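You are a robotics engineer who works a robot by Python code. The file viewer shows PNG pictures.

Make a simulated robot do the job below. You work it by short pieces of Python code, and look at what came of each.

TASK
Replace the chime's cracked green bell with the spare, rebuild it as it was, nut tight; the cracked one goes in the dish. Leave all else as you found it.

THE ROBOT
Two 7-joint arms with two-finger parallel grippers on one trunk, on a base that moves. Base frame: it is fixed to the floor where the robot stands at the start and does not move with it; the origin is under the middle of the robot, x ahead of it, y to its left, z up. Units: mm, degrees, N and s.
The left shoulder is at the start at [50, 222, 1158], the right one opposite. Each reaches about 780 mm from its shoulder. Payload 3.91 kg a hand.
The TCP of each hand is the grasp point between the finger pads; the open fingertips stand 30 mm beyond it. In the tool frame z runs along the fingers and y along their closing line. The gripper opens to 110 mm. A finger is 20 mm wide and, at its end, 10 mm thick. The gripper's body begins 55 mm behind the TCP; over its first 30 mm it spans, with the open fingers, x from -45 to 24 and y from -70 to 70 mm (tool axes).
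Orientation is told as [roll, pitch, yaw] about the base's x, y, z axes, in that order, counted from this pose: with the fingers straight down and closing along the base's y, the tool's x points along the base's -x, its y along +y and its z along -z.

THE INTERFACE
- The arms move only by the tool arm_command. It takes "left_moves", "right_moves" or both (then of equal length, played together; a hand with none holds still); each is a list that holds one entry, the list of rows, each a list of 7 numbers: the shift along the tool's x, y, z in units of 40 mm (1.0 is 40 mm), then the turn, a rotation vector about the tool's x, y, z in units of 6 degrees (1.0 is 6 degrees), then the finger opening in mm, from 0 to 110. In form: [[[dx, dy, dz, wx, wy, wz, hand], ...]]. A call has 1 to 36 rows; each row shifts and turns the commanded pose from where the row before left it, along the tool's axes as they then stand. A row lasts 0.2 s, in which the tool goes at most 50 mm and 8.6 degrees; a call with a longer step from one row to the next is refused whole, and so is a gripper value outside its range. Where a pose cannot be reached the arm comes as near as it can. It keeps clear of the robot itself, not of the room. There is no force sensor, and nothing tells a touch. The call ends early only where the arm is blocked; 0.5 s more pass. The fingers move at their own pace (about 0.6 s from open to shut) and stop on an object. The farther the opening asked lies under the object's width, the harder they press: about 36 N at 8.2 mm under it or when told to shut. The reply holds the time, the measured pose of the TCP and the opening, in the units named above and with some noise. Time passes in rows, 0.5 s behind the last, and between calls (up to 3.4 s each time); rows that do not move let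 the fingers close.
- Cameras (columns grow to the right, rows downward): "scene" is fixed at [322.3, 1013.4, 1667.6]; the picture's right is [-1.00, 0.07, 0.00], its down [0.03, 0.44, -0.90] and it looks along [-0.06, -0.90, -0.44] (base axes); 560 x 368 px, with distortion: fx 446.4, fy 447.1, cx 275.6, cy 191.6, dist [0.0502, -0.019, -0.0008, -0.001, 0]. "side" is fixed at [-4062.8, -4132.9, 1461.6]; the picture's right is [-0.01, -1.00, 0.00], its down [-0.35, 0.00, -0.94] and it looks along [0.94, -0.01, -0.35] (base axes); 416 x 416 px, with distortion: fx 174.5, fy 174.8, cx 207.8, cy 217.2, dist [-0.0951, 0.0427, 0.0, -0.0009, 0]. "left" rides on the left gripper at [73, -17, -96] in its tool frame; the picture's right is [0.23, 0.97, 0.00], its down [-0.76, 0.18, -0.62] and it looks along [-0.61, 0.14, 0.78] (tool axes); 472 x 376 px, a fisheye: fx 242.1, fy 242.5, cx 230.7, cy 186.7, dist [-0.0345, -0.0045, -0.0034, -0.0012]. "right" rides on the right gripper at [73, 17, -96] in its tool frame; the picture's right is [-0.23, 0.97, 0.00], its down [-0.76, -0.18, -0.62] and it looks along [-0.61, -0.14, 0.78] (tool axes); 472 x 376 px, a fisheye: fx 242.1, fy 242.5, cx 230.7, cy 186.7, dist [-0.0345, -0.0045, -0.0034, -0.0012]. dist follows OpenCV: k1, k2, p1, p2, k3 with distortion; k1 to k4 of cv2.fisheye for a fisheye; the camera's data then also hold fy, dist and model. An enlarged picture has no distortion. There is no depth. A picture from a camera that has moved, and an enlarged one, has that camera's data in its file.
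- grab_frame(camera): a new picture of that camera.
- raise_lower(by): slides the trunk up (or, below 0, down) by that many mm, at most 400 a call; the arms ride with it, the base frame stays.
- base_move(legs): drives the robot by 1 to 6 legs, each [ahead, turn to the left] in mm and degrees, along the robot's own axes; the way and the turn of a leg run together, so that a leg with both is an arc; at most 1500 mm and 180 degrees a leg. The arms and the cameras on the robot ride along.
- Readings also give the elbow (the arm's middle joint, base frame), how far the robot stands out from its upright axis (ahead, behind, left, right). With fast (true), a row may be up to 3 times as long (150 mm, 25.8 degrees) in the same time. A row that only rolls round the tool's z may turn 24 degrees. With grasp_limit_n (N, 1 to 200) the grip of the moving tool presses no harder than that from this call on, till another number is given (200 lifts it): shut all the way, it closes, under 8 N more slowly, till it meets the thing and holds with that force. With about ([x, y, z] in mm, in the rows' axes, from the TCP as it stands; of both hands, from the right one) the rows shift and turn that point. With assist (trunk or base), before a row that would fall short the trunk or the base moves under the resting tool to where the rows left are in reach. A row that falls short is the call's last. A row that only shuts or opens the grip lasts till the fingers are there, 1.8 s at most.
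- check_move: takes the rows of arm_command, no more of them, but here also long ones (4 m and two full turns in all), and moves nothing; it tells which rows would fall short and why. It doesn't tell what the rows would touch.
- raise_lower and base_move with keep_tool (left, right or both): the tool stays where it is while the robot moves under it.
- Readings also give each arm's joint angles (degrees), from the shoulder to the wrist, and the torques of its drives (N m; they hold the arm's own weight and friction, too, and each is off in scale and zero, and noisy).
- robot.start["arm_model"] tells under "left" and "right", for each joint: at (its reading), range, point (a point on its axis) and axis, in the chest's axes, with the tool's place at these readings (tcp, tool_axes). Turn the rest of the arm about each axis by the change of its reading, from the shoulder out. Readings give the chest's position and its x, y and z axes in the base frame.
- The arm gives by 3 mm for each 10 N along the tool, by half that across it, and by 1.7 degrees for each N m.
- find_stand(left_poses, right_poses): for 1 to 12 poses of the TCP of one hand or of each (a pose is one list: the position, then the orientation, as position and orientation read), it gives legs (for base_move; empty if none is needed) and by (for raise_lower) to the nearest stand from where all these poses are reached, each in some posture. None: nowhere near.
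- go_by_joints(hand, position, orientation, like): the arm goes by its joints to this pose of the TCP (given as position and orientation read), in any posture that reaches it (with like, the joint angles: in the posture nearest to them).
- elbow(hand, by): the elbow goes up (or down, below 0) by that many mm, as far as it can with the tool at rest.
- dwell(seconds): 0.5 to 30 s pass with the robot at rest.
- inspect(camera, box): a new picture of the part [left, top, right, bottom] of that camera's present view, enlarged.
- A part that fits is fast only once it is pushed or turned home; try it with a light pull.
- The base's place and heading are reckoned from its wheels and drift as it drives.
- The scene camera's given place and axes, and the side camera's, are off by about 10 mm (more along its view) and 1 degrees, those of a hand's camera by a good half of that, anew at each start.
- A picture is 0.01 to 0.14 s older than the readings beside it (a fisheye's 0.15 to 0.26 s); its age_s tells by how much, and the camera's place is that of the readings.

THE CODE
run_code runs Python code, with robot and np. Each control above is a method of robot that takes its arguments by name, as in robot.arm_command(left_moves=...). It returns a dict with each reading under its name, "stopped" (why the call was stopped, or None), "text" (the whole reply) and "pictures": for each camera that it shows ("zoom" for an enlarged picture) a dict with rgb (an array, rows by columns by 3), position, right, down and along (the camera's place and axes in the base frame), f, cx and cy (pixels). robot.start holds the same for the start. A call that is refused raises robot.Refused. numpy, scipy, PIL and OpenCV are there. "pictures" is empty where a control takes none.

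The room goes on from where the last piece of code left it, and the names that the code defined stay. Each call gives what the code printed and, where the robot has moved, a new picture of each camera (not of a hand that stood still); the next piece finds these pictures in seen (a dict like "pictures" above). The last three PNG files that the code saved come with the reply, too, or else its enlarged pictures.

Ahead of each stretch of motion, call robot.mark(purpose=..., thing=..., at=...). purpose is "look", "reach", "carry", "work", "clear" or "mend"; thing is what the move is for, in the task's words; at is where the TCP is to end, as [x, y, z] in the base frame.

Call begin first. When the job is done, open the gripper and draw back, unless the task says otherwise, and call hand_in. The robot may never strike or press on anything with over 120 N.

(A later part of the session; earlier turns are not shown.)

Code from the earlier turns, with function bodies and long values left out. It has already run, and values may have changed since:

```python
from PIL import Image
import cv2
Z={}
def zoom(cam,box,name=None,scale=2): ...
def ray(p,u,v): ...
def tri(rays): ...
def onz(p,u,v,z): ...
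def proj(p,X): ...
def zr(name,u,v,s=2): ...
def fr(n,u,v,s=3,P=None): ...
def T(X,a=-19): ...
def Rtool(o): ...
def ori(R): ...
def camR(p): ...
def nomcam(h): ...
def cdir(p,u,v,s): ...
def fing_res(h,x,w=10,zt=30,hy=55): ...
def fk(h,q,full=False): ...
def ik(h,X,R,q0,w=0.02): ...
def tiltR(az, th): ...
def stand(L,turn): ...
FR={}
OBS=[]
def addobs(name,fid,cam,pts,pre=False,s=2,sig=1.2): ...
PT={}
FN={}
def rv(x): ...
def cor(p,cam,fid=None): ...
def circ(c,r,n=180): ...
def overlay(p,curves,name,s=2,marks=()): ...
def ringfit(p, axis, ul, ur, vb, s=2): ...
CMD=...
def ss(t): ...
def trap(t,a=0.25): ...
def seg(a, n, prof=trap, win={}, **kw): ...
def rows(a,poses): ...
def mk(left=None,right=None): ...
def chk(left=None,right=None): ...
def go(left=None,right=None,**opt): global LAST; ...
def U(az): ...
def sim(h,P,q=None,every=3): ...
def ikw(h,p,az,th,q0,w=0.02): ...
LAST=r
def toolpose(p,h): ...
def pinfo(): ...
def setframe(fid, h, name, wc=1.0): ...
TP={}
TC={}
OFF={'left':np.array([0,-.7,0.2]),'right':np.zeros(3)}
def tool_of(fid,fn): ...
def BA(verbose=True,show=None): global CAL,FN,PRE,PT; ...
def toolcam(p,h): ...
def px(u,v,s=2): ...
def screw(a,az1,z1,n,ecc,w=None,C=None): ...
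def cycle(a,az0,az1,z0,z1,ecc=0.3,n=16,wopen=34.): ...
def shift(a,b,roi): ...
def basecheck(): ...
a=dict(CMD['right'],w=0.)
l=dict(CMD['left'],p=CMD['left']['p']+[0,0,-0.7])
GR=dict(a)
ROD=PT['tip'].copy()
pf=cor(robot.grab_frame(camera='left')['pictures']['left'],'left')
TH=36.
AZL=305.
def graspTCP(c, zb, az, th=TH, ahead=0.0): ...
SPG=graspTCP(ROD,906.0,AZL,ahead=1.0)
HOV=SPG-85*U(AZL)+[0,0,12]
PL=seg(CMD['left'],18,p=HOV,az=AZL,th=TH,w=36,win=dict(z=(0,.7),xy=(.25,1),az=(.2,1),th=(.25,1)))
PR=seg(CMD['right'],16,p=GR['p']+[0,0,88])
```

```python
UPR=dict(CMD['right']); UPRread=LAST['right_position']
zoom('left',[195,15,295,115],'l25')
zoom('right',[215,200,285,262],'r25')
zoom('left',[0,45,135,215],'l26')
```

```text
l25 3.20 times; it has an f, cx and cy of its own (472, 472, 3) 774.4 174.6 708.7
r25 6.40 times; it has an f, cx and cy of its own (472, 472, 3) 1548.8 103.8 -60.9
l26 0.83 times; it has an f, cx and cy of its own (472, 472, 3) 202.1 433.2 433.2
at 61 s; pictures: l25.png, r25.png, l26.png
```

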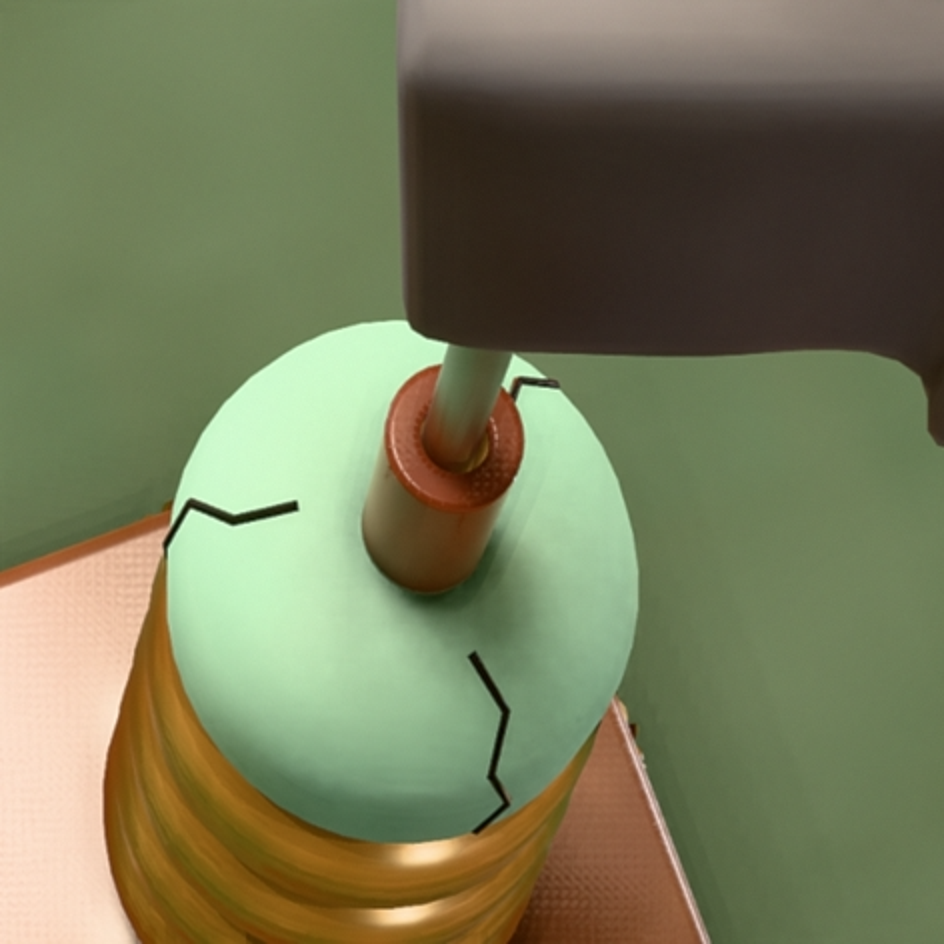

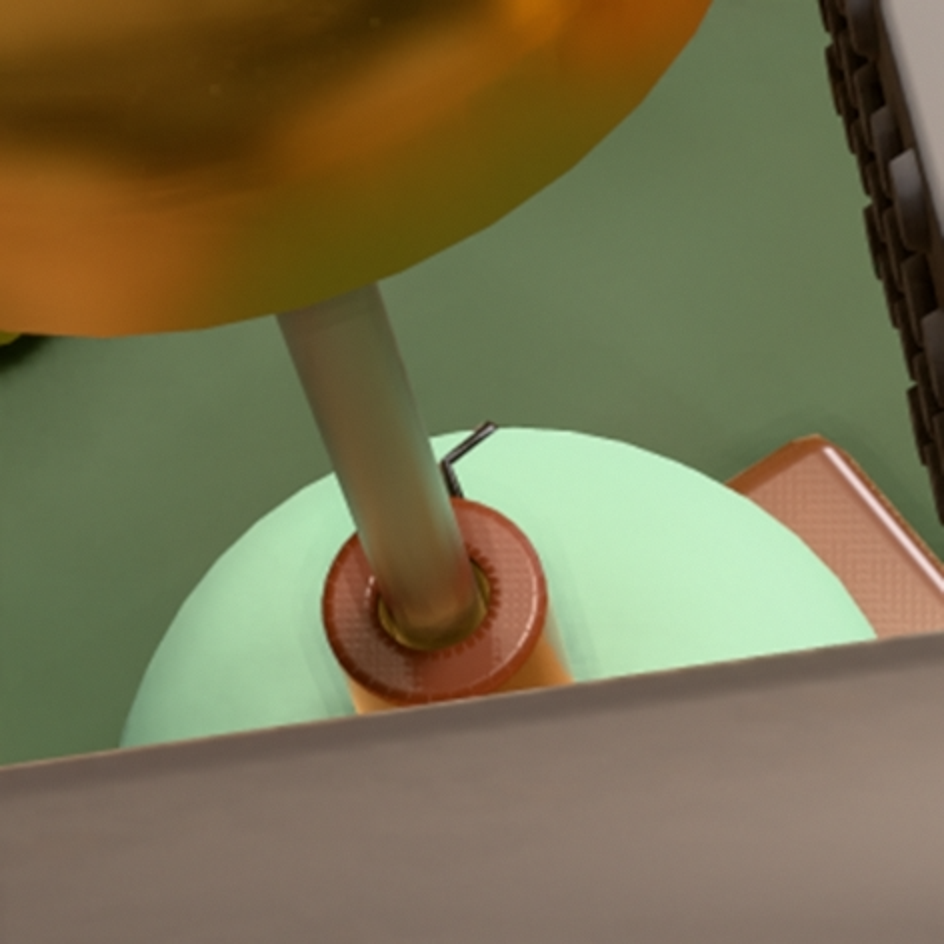

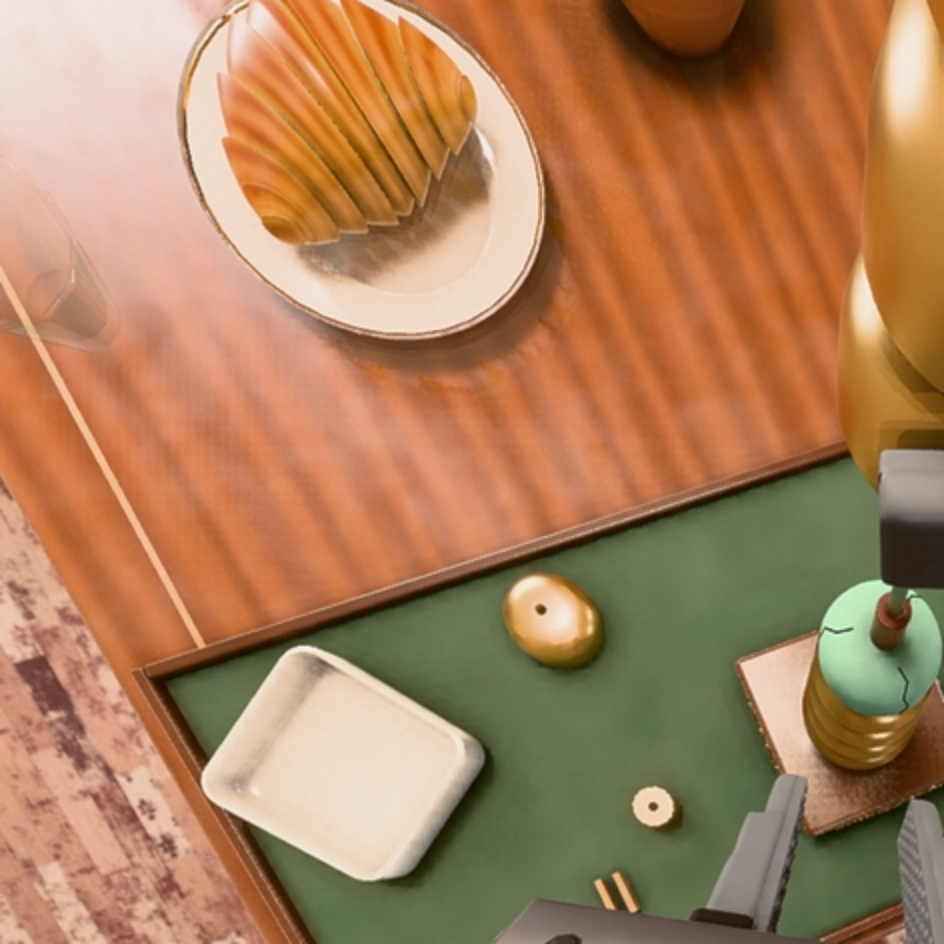

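```python
setframe('L5','left','l25'); setframe('R4','right','r25')
addobs('l25','L5','left',dict(sptop=(454,437),k1=(508,803),k2=(492,777),kk=(522,381)),sig=2)
addobs('r25','R4','right',dict(sptop=(435,600),kk=(446,463),cfr=(826,448)),sig=3)
addobs('l26','L5','left',dict(spare=(541,609),nutm=(653,806),b1f=(617,874),b2f=(598,882)),sig=1.5)
addobs('l22','L4','left',dict(nutm=(419,538)),sig=12)
BA(show=['rod','tip','spare','sptop','nutm'])
pl=cor(Z['l25'],'left','L5'); pr=cor(Z['r25'],'right','R4')
zt=PT['sptop'][2]; print('spacer dia',np.linalg.norm(onz(pl,*px(385,437),zt)-onz(pl,*px(524,437),zt)),np.linalg.norm(onz(pr,*px(322,606),zt)-onz(pr,*px(548,596),zt)),'bore',np.linalg.norm(onz(pr,*px(377,604),zt)-onz(pr,*px(494,598),zt)))
c=PT['sptop']
overlay(pl,[circ([c[0],c[1],z],7) for z in (zt,zt-19)]+[circ([c[0],c[1],883.5],28)],'o4')
p26=cor(Z['l26'],'left','L5'); p2=cor(Z['s2'],'scene')
for a,b in [((302,646),(150,405)),((484,757),(487,350)),((202,785),(112,600)),((362,879),(492,548))]:
    print(tri([ray(p26,*px(*a)),ray(p2,*px(*b))]))
for z in (786,790):
  print(z,[onz(p26,*px(*a),z).round() for a in [(302,646),(484,757),(362,879),(202,785)]])
```

```text
S spare 2.52; S cnl 5.34; S cfl 3.58; R0 rod 0.99; R0 spare 6.25; R0 cfr 12.1; L0 k1 1.57; L0 k2 1.55; L1 k2 0.6; L1 cfr 16.66; R1 spare 3.15; L2 k1 0.97; L2 k2 1.17; R2 fa 1.14; R2 fb 1.24; R2 fc 1.19; R2 cfr 16.41; R2 fd 2.01; L4 b2f 0.68; L4 spare 2.86; R3 spare 4.61; L5 sptop 5.5; L5 k1 0.8; L5 k2 0.87; R4 sptop 3.1; R4 cfr 9.16; L5 spare 10.15; L5 b1f 5.1; L5 b2f 4.86; 
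cost 5076.105947493157 pre [ 1.48 -2.99 -0.43] g [ 9.89 27.92 56.6 ]
scene [-6.95 14.62 -8.67  0.71  0.11 -0.07] +- [7.09 8.   4.97 0.3  0.28 0.16]
left [  4.44   0.15 -11.34  -0.9   -0.05  -0.01] +- [0.32 0.33 0.61 0.09 0.11 0.08]
right [-1.29 -4.55 -2.14 -1.51  1.84 -0.52] +- [0.23 0.36 0.61 0.09 0.08 0.08]
rod [ 569.2  -295.38  991.01] +- [0.34 0.35 0.43]
tip [ 569.17 -295.46  992.01] +- [0.34 0.36 0.43]
spare [ 755.61 -193.    795.65] +- [0.81 0.56 0.86]
sptop [ 582.85 -339.57  839.84] +- [0.52 0.5  1.02]
nutm [ 621.36 -153.84  783.82] +- [1.04 0.93 1.95]
L2 tool-cmd [-1.38  6.14  5.13] [ 0.18  0.07 -0.01]
R2 tool-cmd [ 7.49 13.86  4.36] [ 1.09 -0.71  0.75]
L3 tool-cmd [-1.08  8.02  4.39] [0.16 0.   0.08]
L4 tool-cmd [-0.44  5.05  2.68] [ 0.25  0.08 -0.07]
R3 tool-cmd [1.22 8.13 4.97] [ 0.83 -0.56  0.49]
L5 tool-cmd [ 0.12  4.18 -1.28] [ 0.47  0.14 -0.47]
R4 tool-cmd [ -4.97 -45.61 -16.59] [-3.98  1.28 -1.48]
spacer dia 21.158046258009634 18.999184311679908 bore 9.837330532068242
(array([824.36, -82.44, 790.72]), [5.0, 5.0])
(array([ 719.14, -103.35,  789.96]), [8.3, 8.3])
(array([804.49,  14.69, 794.29]), [5.3, 5.3])
(array([701.63,  -3.44, 796.68]), [1.3, 1.3])
786 [array([822., -81., 786.]), array([ 712., -103.,  786.]), array([710.,   5., 786.]), array([805.,  20., 786.])]
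790 [array([818., -83., 790.]), array([ 709., -104.,  790.]), array([707.,   2., 790.]), array([801.,  16., 790.])]
at 61 s; pictures: o4.png
```

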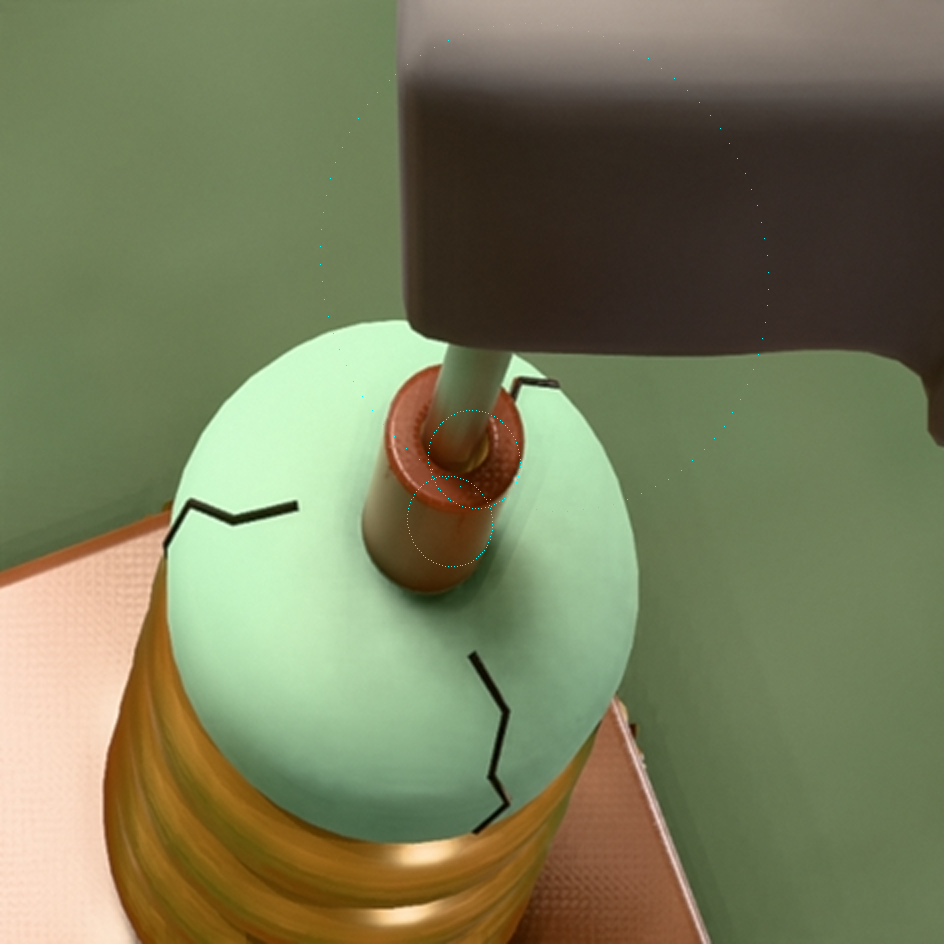

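```python
OBS[:]=[(f,('cfl' if (f=='R4' and k=='cfr') else k),d,s) for f,k,d,s in OBS]
PT['sptop']=np.array([570.6,-303.1,922.])
BA(show=['rod','tip','spare','sptop','nutm'])
pl=cor(Z['l25'],'left','L5'); pr=cor(Z['r25'],'right','R4')
zt=PT['sptop'][2]; print('spacer dia',np.linalg.norm(onz(pl,*px(385,437),zt)-onz(pl,*px(524,437),zt)),np.linalg.norm(onz(pr,*px(322,606),zt)-onz(pr,*px(548,596),zt)),'bore',np.linalg.norm(onz(pr,*px(377,604),zt)-onz(pr,*px(494,598),zt)))
c=PT['sptop']
overlay(pl,[circ([c[0],c[1],z],7) for z in (zt,zt-19)]+[circ([c[0],c[1],883.5],28)],'o4')
p26=cor(Z['l26'],'left','L5'); p2=cor(Z['s2'],'scene')
for a,b in [((302,646),(150,405)),((484,757),(487,350)),((202,785),(112,600)),((362,879),(492,548))]:
    print(tri([ray(p26,*px(*a)),ray(p2,*px(*b))]))
for z in (786,790):
  print(z,[onz(p26,*px(*a),z).round() for a in [(302,646),(484,757),(362,879),(202,785)]])
```

```text
R2 fb 1.28; R2 fc 1.0; L5 sptop 1.98; L5 kk 2.09; R4 sptop 1.33; R4 kk 1.39; 
cost 171.8374755585447 pre [-1.07 -0.15 -0.87] g [ 9.61 29.31 55.65]
scene [-9.04  1.69 -4.01  0.13  0.17 -0.4 ] +- [6.93 7.92 4.93 0.3  0.27 0.16]
left [ 5.09  1.38 -8.23 -0.06 -0.31  0.1 ] +- [0.31 0.34 0.61 0.09 0.11 0.08]
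right [ 2.12 -2.3   1.28  0.01  0.38  0.08] +- [0.23 0.36 0.6  0.09 0.08 0.08]
rod [ 570.73 -303.37  983.84] +- [0.34 0.36 0.43]
tip [ 570.73 -303.39  984.85] +- [0.34 0.36 0.43]
spare [ 755.59 -201.17  787.41] +- [0.8  0.55 0.87]
sptop [ 569.96 -302.98  920.21] +- [0.46 0.48 0.84]
nutm [ 624.54 -159.19  784.09] +- [1.02 0.9  1.92]
L2 tool-cmd [ 0.05 -1.33  0.19] [ 0.05 -0.01 -0.01]
R2 tool-cmd [ 0.71 -0.33  0.51] [-0.07  0.03  0.09]
L3 tool-cmd [-0.31  1.08  0.02] [ 0.    0.01 -0.01]
L4 tool-cmd [-0.1   0.4   0.03] [ 0.   -0.01  0.01]
R3 tool-cmd [ 0.46  0.24 -0.6 ] [-0.    0.   -0.02]
L5 tool-cmd [1.54 1.5  0.37] [0.01 0.01 0.04]
R4 tool-cmd [-1.31  0.24 -0.44] [ 0.   -0.    0.05]
spacer dia 14.101235272798672 14.044217346463194 bore 7.268957304950798
(array([826.3 , -84.31, 787.92]), [1.4, 1.4])
(array([ 721.44, -106.33,  785.47]), [5.3, 5.3])
(array([805.74,  12.53, 791.15]), [2.9, 2.9])
(array([702.84,  -6.44, 792.66]), [3.2, 3.2])
786 [array([826., -84., 786.]), array([ 715., -107.,  786.]), array([711.,  -1., 786.]), array([807.,  16., 786.])]
790 [array([822., -85., 790.]), array([ 712., -109.,  790.]), array([708.,  -4., 790.]), array([803.,  12., 790.])]
at 61 s; pictures: o4.png
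```

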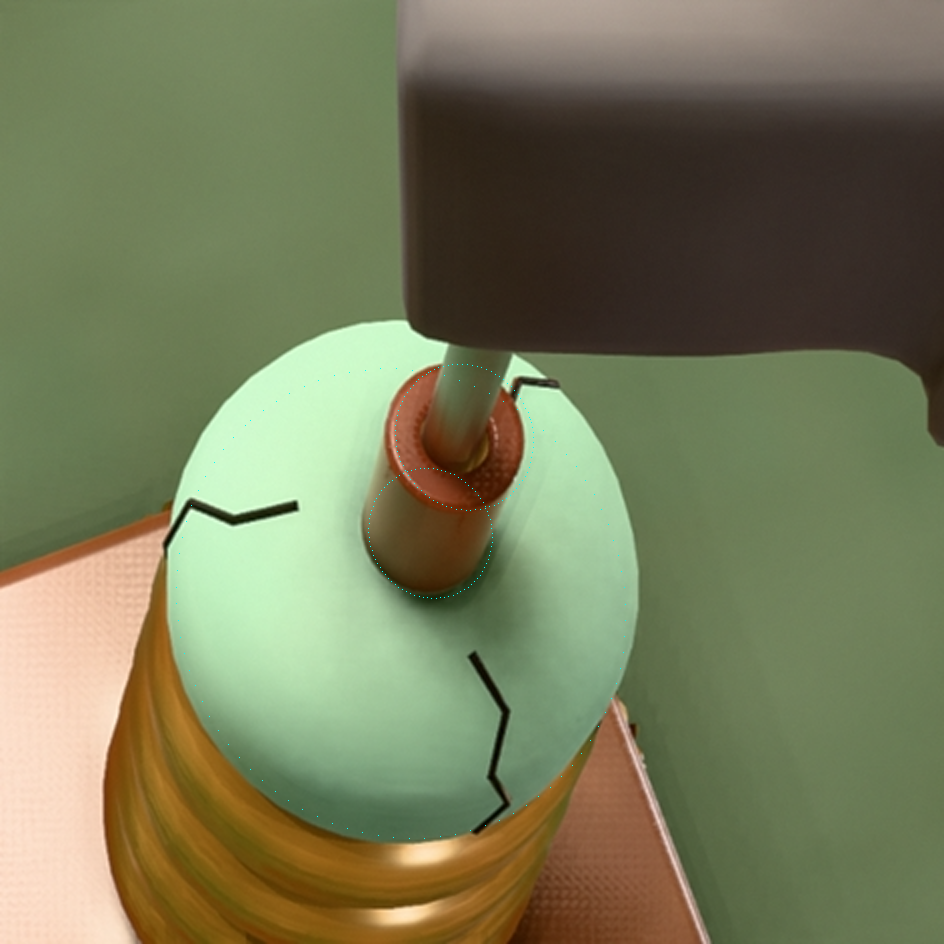

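```python
OBS[:]=[o for o in OBS if o[1]!='kk']; PT.pop('kk')
addobs('l25','L5','left',dict(k3=(235,519)),sig=2); addobs('r25','R4','right',dict(k3=(446,463)),sig=3)
BA(show=['rod','tip','spare','sptop','nutm','k3'])
ROD=PT['tip'].copy()
p26=cor(Z['l26'],'left','L5'); p2=cor(Z['s2'],'scene'); p7=cor(Z['l7'],'left','L2')
# dish rim outline from three views, drawn in plan at a trial rim height
def plan(p,z,c=(760,-50),half=90,res=3):
    xs=np.arange(-half,half,1/res); G=np.stack(np.meshgrid(c[1]-xs,c[0]-xs),-1).reshape(-1,2)[:,::-1]
    uv=proj(p,np.c_[G,np.full(len(G),z)]).reshape(len(xs),len(xs),2).astype(np.float32)
    return cv2.remap(p['rgb'],uv[...,0],uv[...,1],cv2.INTER_LINEAR)
Image.fromarray(np.vstack([np.hstack([plan(p,z) for p in (p26,p2,p7)]) for z in (790,771)])).save('dishplan.png')
```

```text
R2 fb 1.2; R2 fc 1.02; 
cost 34.317900203353815 pre [-0.7   0.68 -0.89] g [ 9.58 29.64 55.49]
scene [-8.14  5.03 -1.17  0.23  0.12 -0.33] +- [6.91 7.92 4.92 0.3  0.27 0.16]
left [ 5.58  1.33 -7.54  0.01 -0.49  0.16] +- [0.31 0.33 0.6  0.09 0.11 0.08]
right [ 2.16 -2.85  2.03 -0.09  0.37  0.11] +- [0.23 0.36 0.6  0.09 0.08 0.08]
rod [ 570.59 -303.23  983.61] +- [0.34 0.36 0.43]
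tip [ 570.6  -303.26  984.62] +- [0.34 0.36 0.43]
spare [ 754.81 -201.55  787.76] +- [0.8  0.55 0.86]
sptop [ 570.68 -302.9   920.61] +- [0.46 0.48 0.84]
nutm [ 624.35 -159.55  783.96] +- [1.02 0.9  1.91]
k3 [ 585.67 -288.68  901.33] +- [0.51 0.45 0.95]
L2 tool-cmd [-0.08 -1.27  0.09] [ 0.07  0.01 -0.01]
R2 tool-cmd [ 0.53 -0.19  0.63] [-0.07 -0.    0.08]
L3 tool-cmd [-0.45  1.1  -0.03] [ 0.    0.02 -0.01]
L4 tool-cmd [-0.31  0.25  0.2 ] [0.   0.   0.02]
R3 tool-cmd [ 0.18  0.4  -0.61] [-0.02 -0.03 -0.04]
L5 tool-cmd [ 0.85  1.29 -0.56] [ 0.03 -0.05  0.01]
R4 tool-cmd [ 0.45 -0.06  0.28] [0.   0.07 0.02]
at 61 s; pictures: dishplan.png
```

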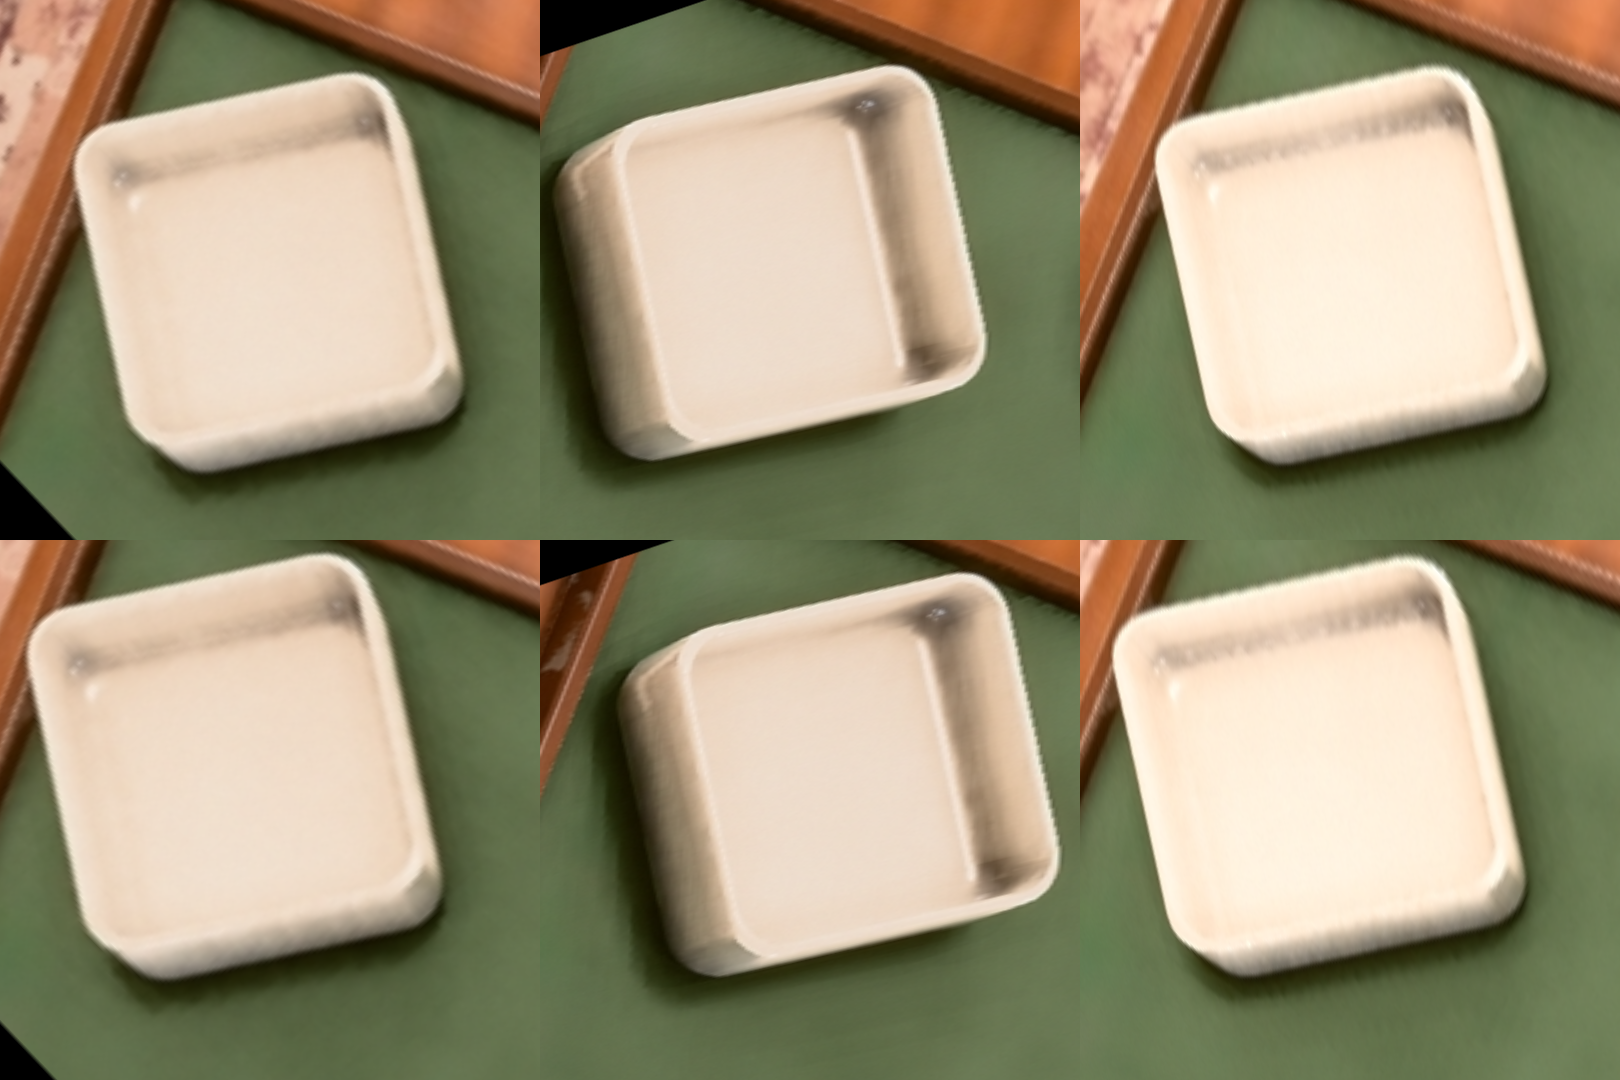

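```python
DISH=np.array([764.,-47.])
OFF['left']=np.array([0.3,0.9,-0.3])
SPG=graspTCP(PT['sptop'],905.0,AZL,ahead=1.0)-OFF['left']
ASIDE=UPR['p']+[-10,-130,0]
PR=seg(CMD['right'],12,p=ASIDE,prof=ss)
PL=[dict(CMD['left'])]*6+seg(CMD['left'],10,p=SPG,w=30)
chk(PL,PR)
robot.mark(purpose='reach',thing='spacer on the cracked green bell',at=SPG.round(1).tolist())
go(PL,PR)
pinfo()
zoom('right',[150,60,320,230],'r27')
zoom('left',[165,100,295,230],'l27')
```

```text
left_moves 16 max step 11.513778344007227 0.0
right_moves 16 max step 16.14709854992326 0.0
every row is in reach
t 64.2 stopped None chest [149.6, -38.8, 1160.5]
left cmd [ 565.37 -296.63  935.05] 305.0 36.0 err [-1.07  0.13 -1.75] [-0.16 -0.11  0.  ] w 31.0 
   q [100.4, 16.5, -115.9, 103.3, -124.5, 51.9, 79.5] tq [14.68, 0.24, 5.51, -0.72, -0.44, -0.14, 0.11] elb [586.0, 44.0, 1205.1]
right cmd [ 550.62 -442.49 1002.9 ] 42.0 80.0 err [0.78 0.79 0.5 ] [-0.05 -0.05 -0.19] w 49.9 
   q [45.6, 44.6, -43.1, 81.4, -49.5, 51.9, -73.9] tq [12.12, 4.01, 6.55, 3.59, 0.91, -0.3, -0.12] elb [129.0, -513.6, 1015.3]
left cam-tool minus cmd [-0.61 -0.01 -1.72] [-0.22 -0.1  -0.05]
right cam-tool minus cmd [0.29 1.52 0.71] [ 0.01 -0.08 -0.11]
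r27 2.35 times; it has an f, cx and cy of its own (472, 472, 3) 569.3 222.5 358.2
l27 3.36 times; it has an f, cx and cy of its own (472, 472, 3) 812.8 238.4 317.7
at 64 s; pictures: scene, right, left, side, r27.png, l27.png
```

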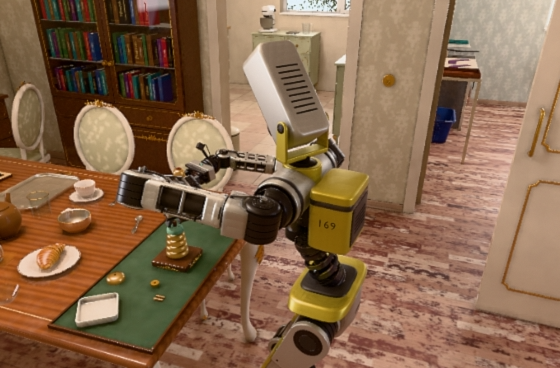

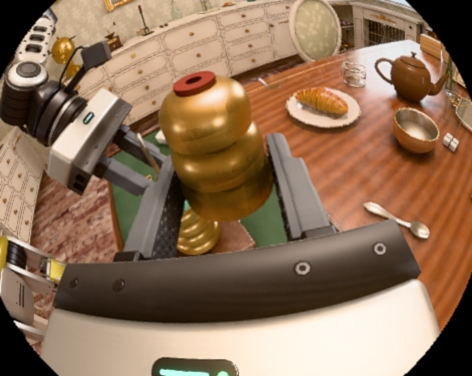

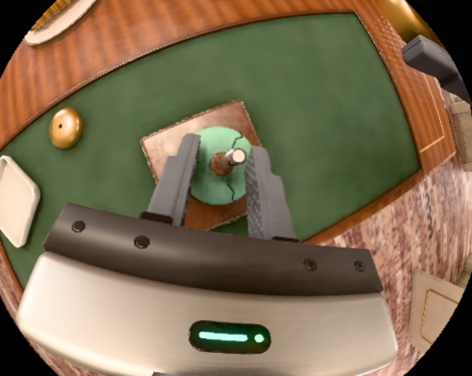

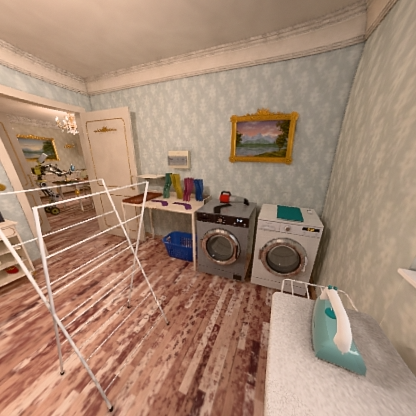

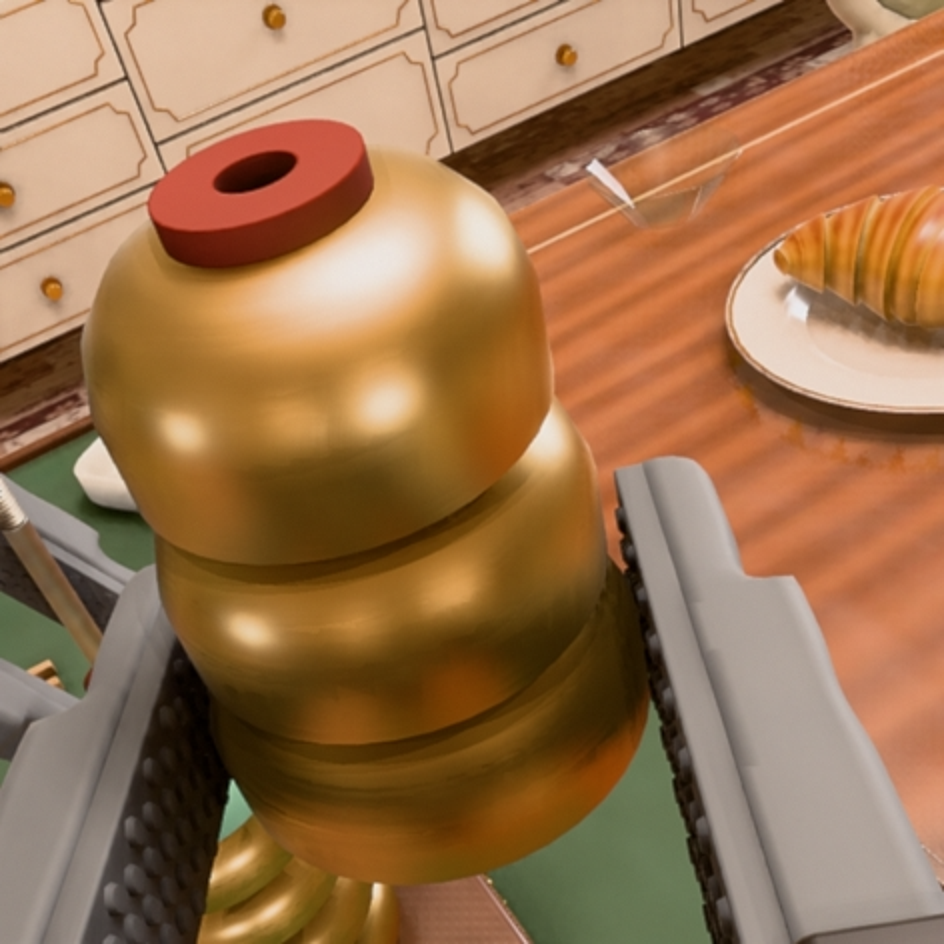

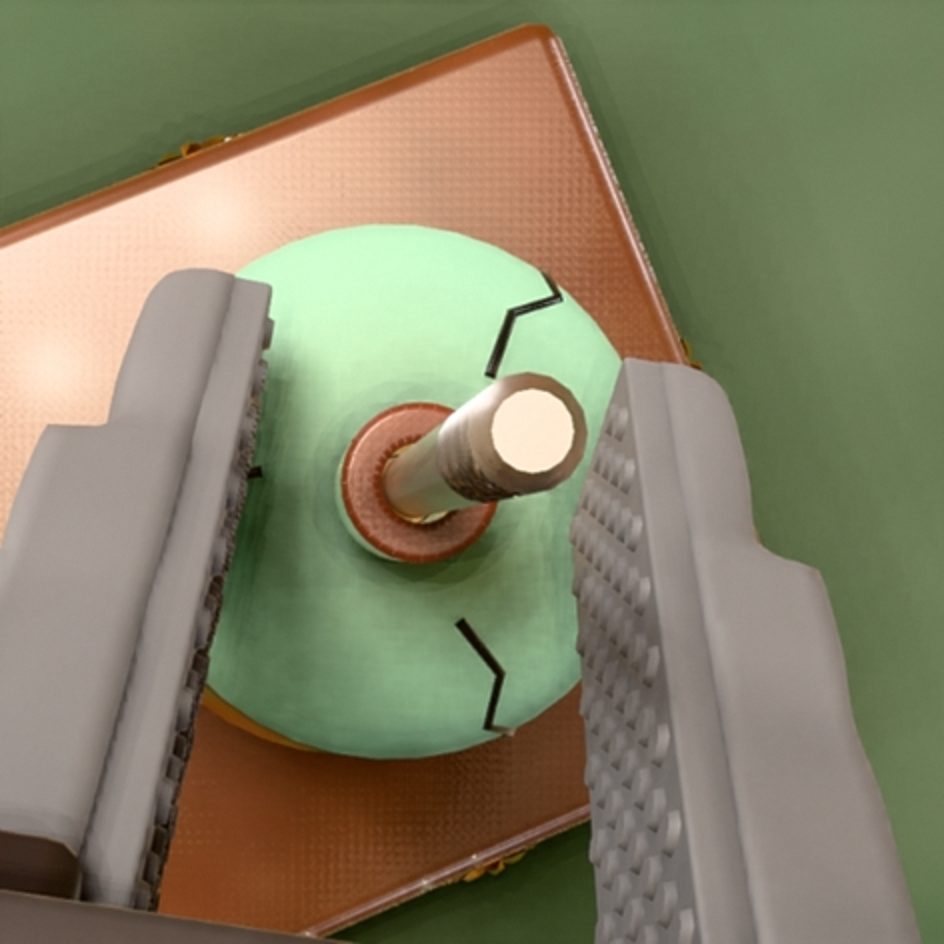

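```python
setframe('L6','left','l27')
addobs('l27','L6','left',dict(tip=(533,431),sptop=(420,482),cfr=(550,38),k2=(489,728)),sig=2.5)
BA(show=['tip','sptop','spare'])
ROD=PT['tip'].copy()
def rel(fid,X):
    t,R=tool_of(fid,FN); c=TC[fid]; d=np.array(X)-t
    corner=t+R@np.array([-9.6,0,29.8])
    return dict(ahead_of_corner=round(float((np.array(X)-corner)@U(c['az'])),2),left=round(float(d@U(c['az']+90)),2),corner_z=round(corner[2],2),dz=round(d[2],2))
print(rel('L6',PT['sptop']),rel('L6',PT['tip']))
```

```text
R2 fb 1.3; R2 fc 1.0; 
cost 39.510539969853156 pre [-0.19  1.54 -0.92] g [ 9.59 29.47 55.53]
scene [-9.54  7.34  0.52  0.33  0.15 -0.33] +- [6.86 7.85 4.87 0.29 0.27 0.16]
left [ 6.03  1.55 -7.79  0.04 -0.65  0.17] +- [0.25 0.28 0.58 0.08 0.08 0.08]
right [ 2.28 -2.64  1.77 -0.06  0.33  0.14] +- [0.23 0.35 0.58 0.09 0.08 0.08]
tip [ 570.82 -303.28  984.71] +- [0.3  0.31 0.42]
sptop [ 570.77 -303.3   920.48] +- [0.35 0.35 0.73]
spare [ 754.55 -201.98  788.24] +- [0.78 0.52 0.84]
L2 tool-cmd [ 0.09 -1.24  0.2 ] [ 0.07  0.   -0.01]
R2 tool-cmd [ 0.55 -0.29  0.67] [-0.07 -0.01  0.06]
L3 tool-cmd [-0.32  1.11 -0.  ] [ 0.    0.01 -0.01]
L4 tool-cmd [-0.47  0.05  0.21] [-0.01  0.01  0.04]
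R3 tool-cmd [ 0.3   0.29 -0.54] [-0.02 -0.03 -0.05]
L5 tool-cmd [ 0.83  1.04 -0.61] [ 0.   -0.03  0.01]
R4 tool-cmd [ 0.63 -0.34  0.2 ] [-0.    0.06  0.02]
L6 tool-cmd [-0.83  1.15 -1.35] [ 0.1  -0.05  0.02]
{'ahead_of_corner': 0.18, 'left': 0.63, 'corner_z': np.float64(903.97), 'dz': np.float64(-13.23)} {'ahead_of_corner': 0.2, 'left': 0.68, 'corner_z': np.float64(903.97), 'dz': np.float64(51.01)}
at 64 s; pictures: none, as the robot has not moved
```

```python
SPARE=PT['spare'].copy()
a=dict(CMD['left'],p=CMD['left']['p']+0.65*U(35)+1.0*U(305)+[0,0,1.0],w=20.)
SPG=a['p'].copy()
dest=SPG+np.r_[(SPARE-PT['sptop'])[:2],SPARE[2]-902.5+5]
P=[a,dict(a,w=0.)]
P+=seg(P[-1],10,p=a['p']+[0,0,92])
P+=seg(P[-1],14,p=dest,win=dict(xy=(0,.85),z=(.25,1)))
chk(P)
robot.mark(purpose='carry',thing='spacer',at=(dest-[0,0,5]).round(1).tolist())
go(P,grasp_limit_n=18)
pinfo(); basecheck()
zoom('left',[185,120,265,200],'l28')
zoom('scene',[96,252,136,292],'s28')
```

```text
left_moves 26 max step 34.727975086188195 0.0
every row is in reach
t 70.6 stopped None chest [148.9, -38.4, 1159.5]
left cmd [ 750.26 -195.77  826.79] 305.0 36.0 err [ 0.14  2.37 -3.19] [-0.16 -0.11 -0.1 ] w 12.8 
   q [86.5, 32.2, -121.4, 76.9, -112.2, 24.7, 40.4] tq [16.21, -0.09, 5.14, -0.88, -0.03, -0.51, 0.05] elb [600.0, 122.9, 1134.5]
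right cmd [ 550.62 -442.49 1002.9 ] 42.0 80.0 err [0.78 0.79 0.2 ] [-0.05 -0.05 -0.19] w 49.9 
   q [45.6, 44.6, -43.1, 81.4, -49.5, 51.9, -73.8] tq [12.49, 3.74, 6.45, 3.78, 0.9, -0.33, -0.08] elb [129.0, -513.6, 1015.3]
left cam-tool minus cmd [ 0.06  1.93 -1.97] [-0.22 -0.12 -0.09]
right cam-tool minus cmd [0.37 1.53 0.51] [ 0.02 -0.06 -0.12]
base px shift (0.45 mm/px) (array([ 0.16, -0.14], dtype=float32), 0.997) (array([ 0.08, -0.3 ], dtype=float32), 0.961)
l28 5.67 times; it has an f, cx and cy of its own (472, 472, 3) 1373.3 270.3 394.3
s28 9.29 times; it has an f, cx and cy of its own (369, 560, 3) 4147.3 1750.1 -556.0
at 71 s; pictures: scene, left, side, l28.png, s28.png
```

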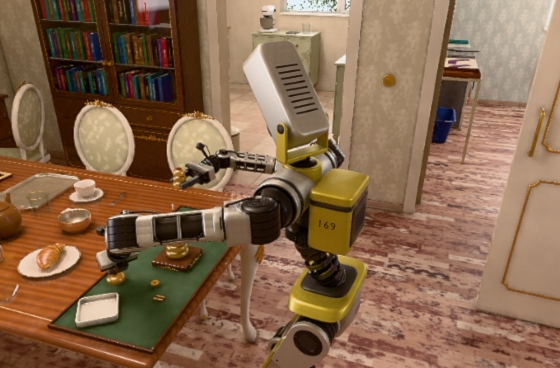

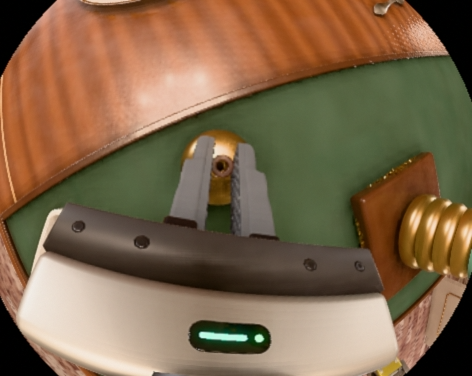

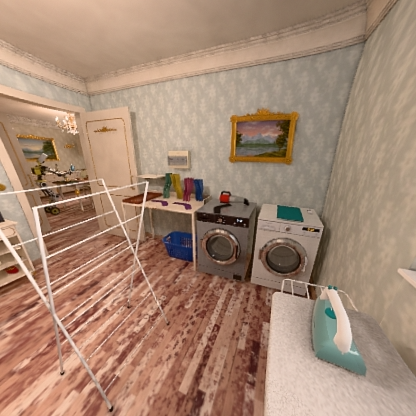

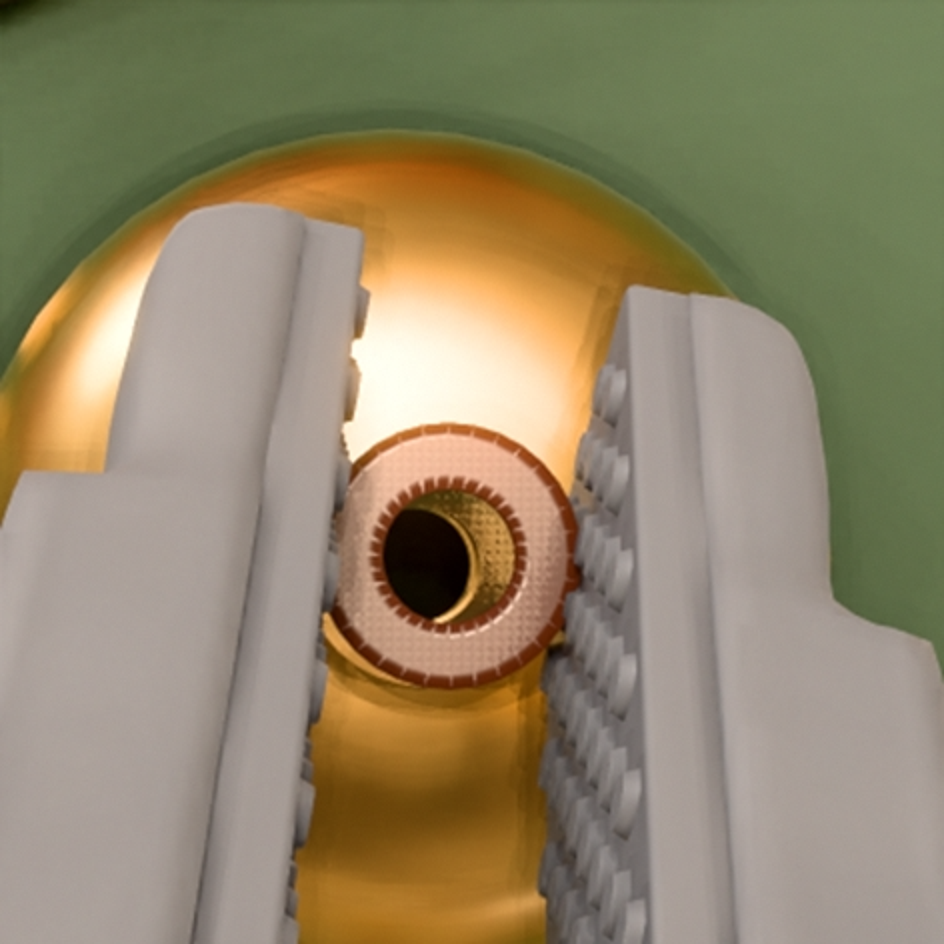

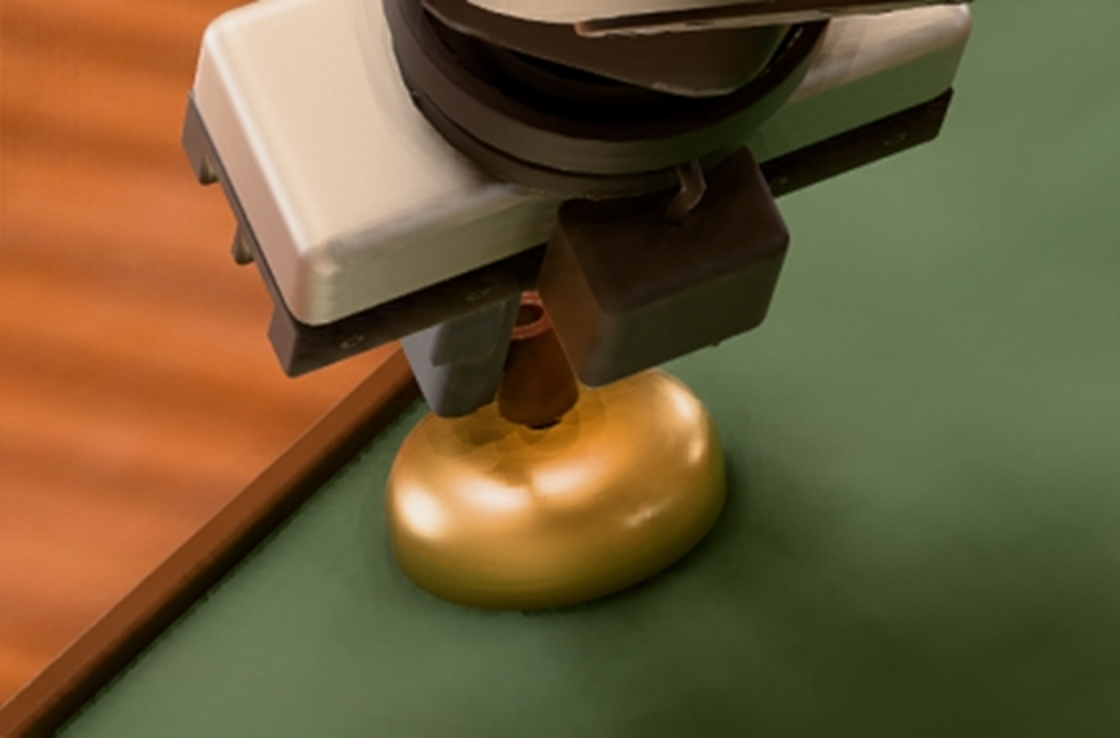

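```python
p=zoom('left',[209,153,235,179],'l29')
setframe('L7','left','l29'); q=dict(p); cam,t,R,_=FR['L7']; q.update(position=t,right=R[:,0],down=R[:,1],along=R[:,2]); q=cor(q,'left')
print(TP['L7'][0])
zt=TP['L7'][0][2]-14.2
uv=(proj(q,[onz(q,*px(472,472),zt)+[0,0,-d] for d in (0,19,23,25.5)])+.5)*2-.5; print(uv)
```

```text
l29 7.27 times; it has an f, cx and cy of its own (472, 472, 3) 1760.8 299.4 387.3
[ 750.44 -194.06  824.99]
[[472.   472.  ]
 [436.02 485.14]
 [429.48 487.52]
 [425.56 488.96]]
at 71 s; pictures: l29.png
```

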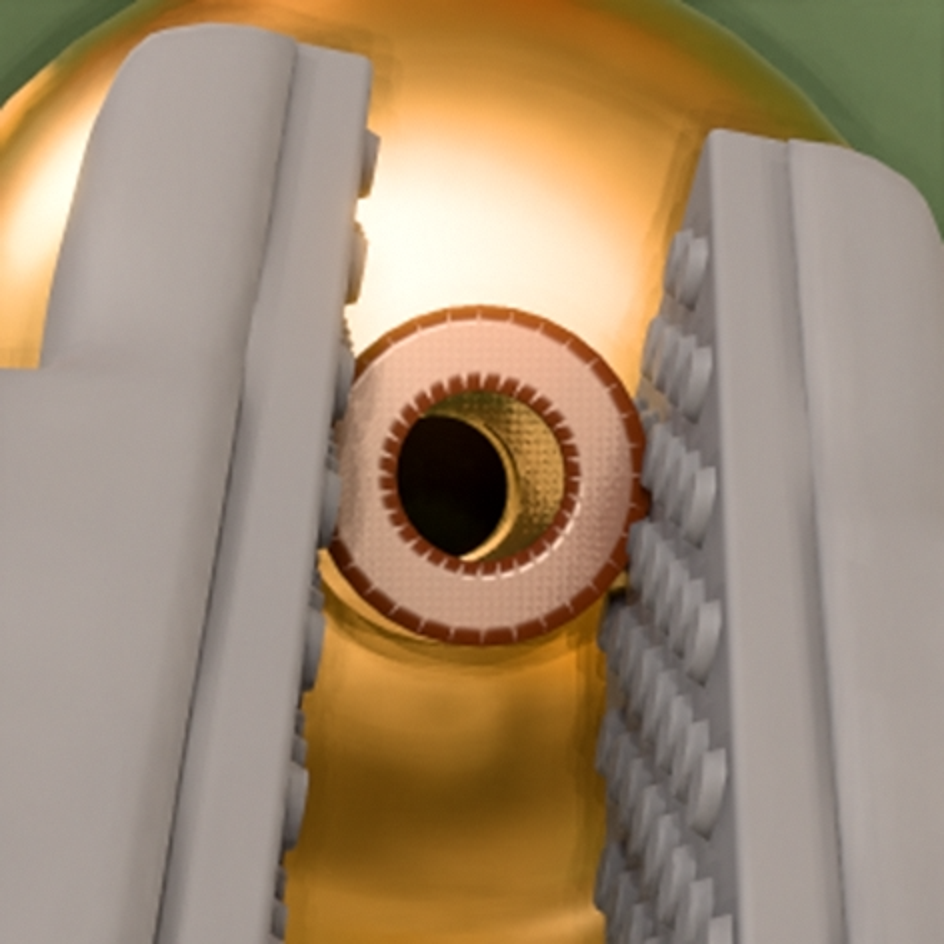

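```python
go(seg(CMD['left'],3,p=CMD['left']['p']+[0,0,-4.2]+0.2*U(318)))
pinfo()
zoom('left',[209,153,235,179],'l30')
zoom('scene',[96,252,136,292],'s30')
```

```text
t 71.6 stopped None chest [148.8, -38.4, 1159.5]
left cmd [ 750.4  -195.9   822.59] 305.0 36.0 err [ 0.2   1.8  -3.19] [-0.12 -0.18 -0.04] w 12.8 
   q [85.9, 31.8, -121.2, 76.3, -112.5, 24.5, 40.5] tq [16.26, 0.85, 4.51, -0.67, 0.01, -0.49, 0.08] elb [596.3, 124.8, 1129.7]
right cmd [ 550.62 -442.49 1002.9 ] 42.0 80.0 err [0.68 0.79 0.5 ] [-0.13  0.02 -0.19] w 49.9 
   q [45.7, 44.6, -43.2, 81.5, -49.5, 51.9, -73.8] tq [12.04, 3.84, 6.56, 3.6, 0.91, -0.33, -0.14] elb [129.0, -513.6, 1015.3]
left cam-tool minus cmd [-1.36  2.35 -0.98] [-0.22 -0.18 -0.05]
right cam-tool minus cmd [0.2 1.5 0.8] [-0.   -0.07 -0.12]
l30 7.27 times; it has an f, cx and cy of its own (472, 472, 3) 1760.8 299.4 387.3
s30 9.29 times; it has an f, cx and cy of its own (369, 560, 3) 4147.3 1750.1 -556.0
at 72 s; pictures: scene, left, side, l30.png, s30.png
```

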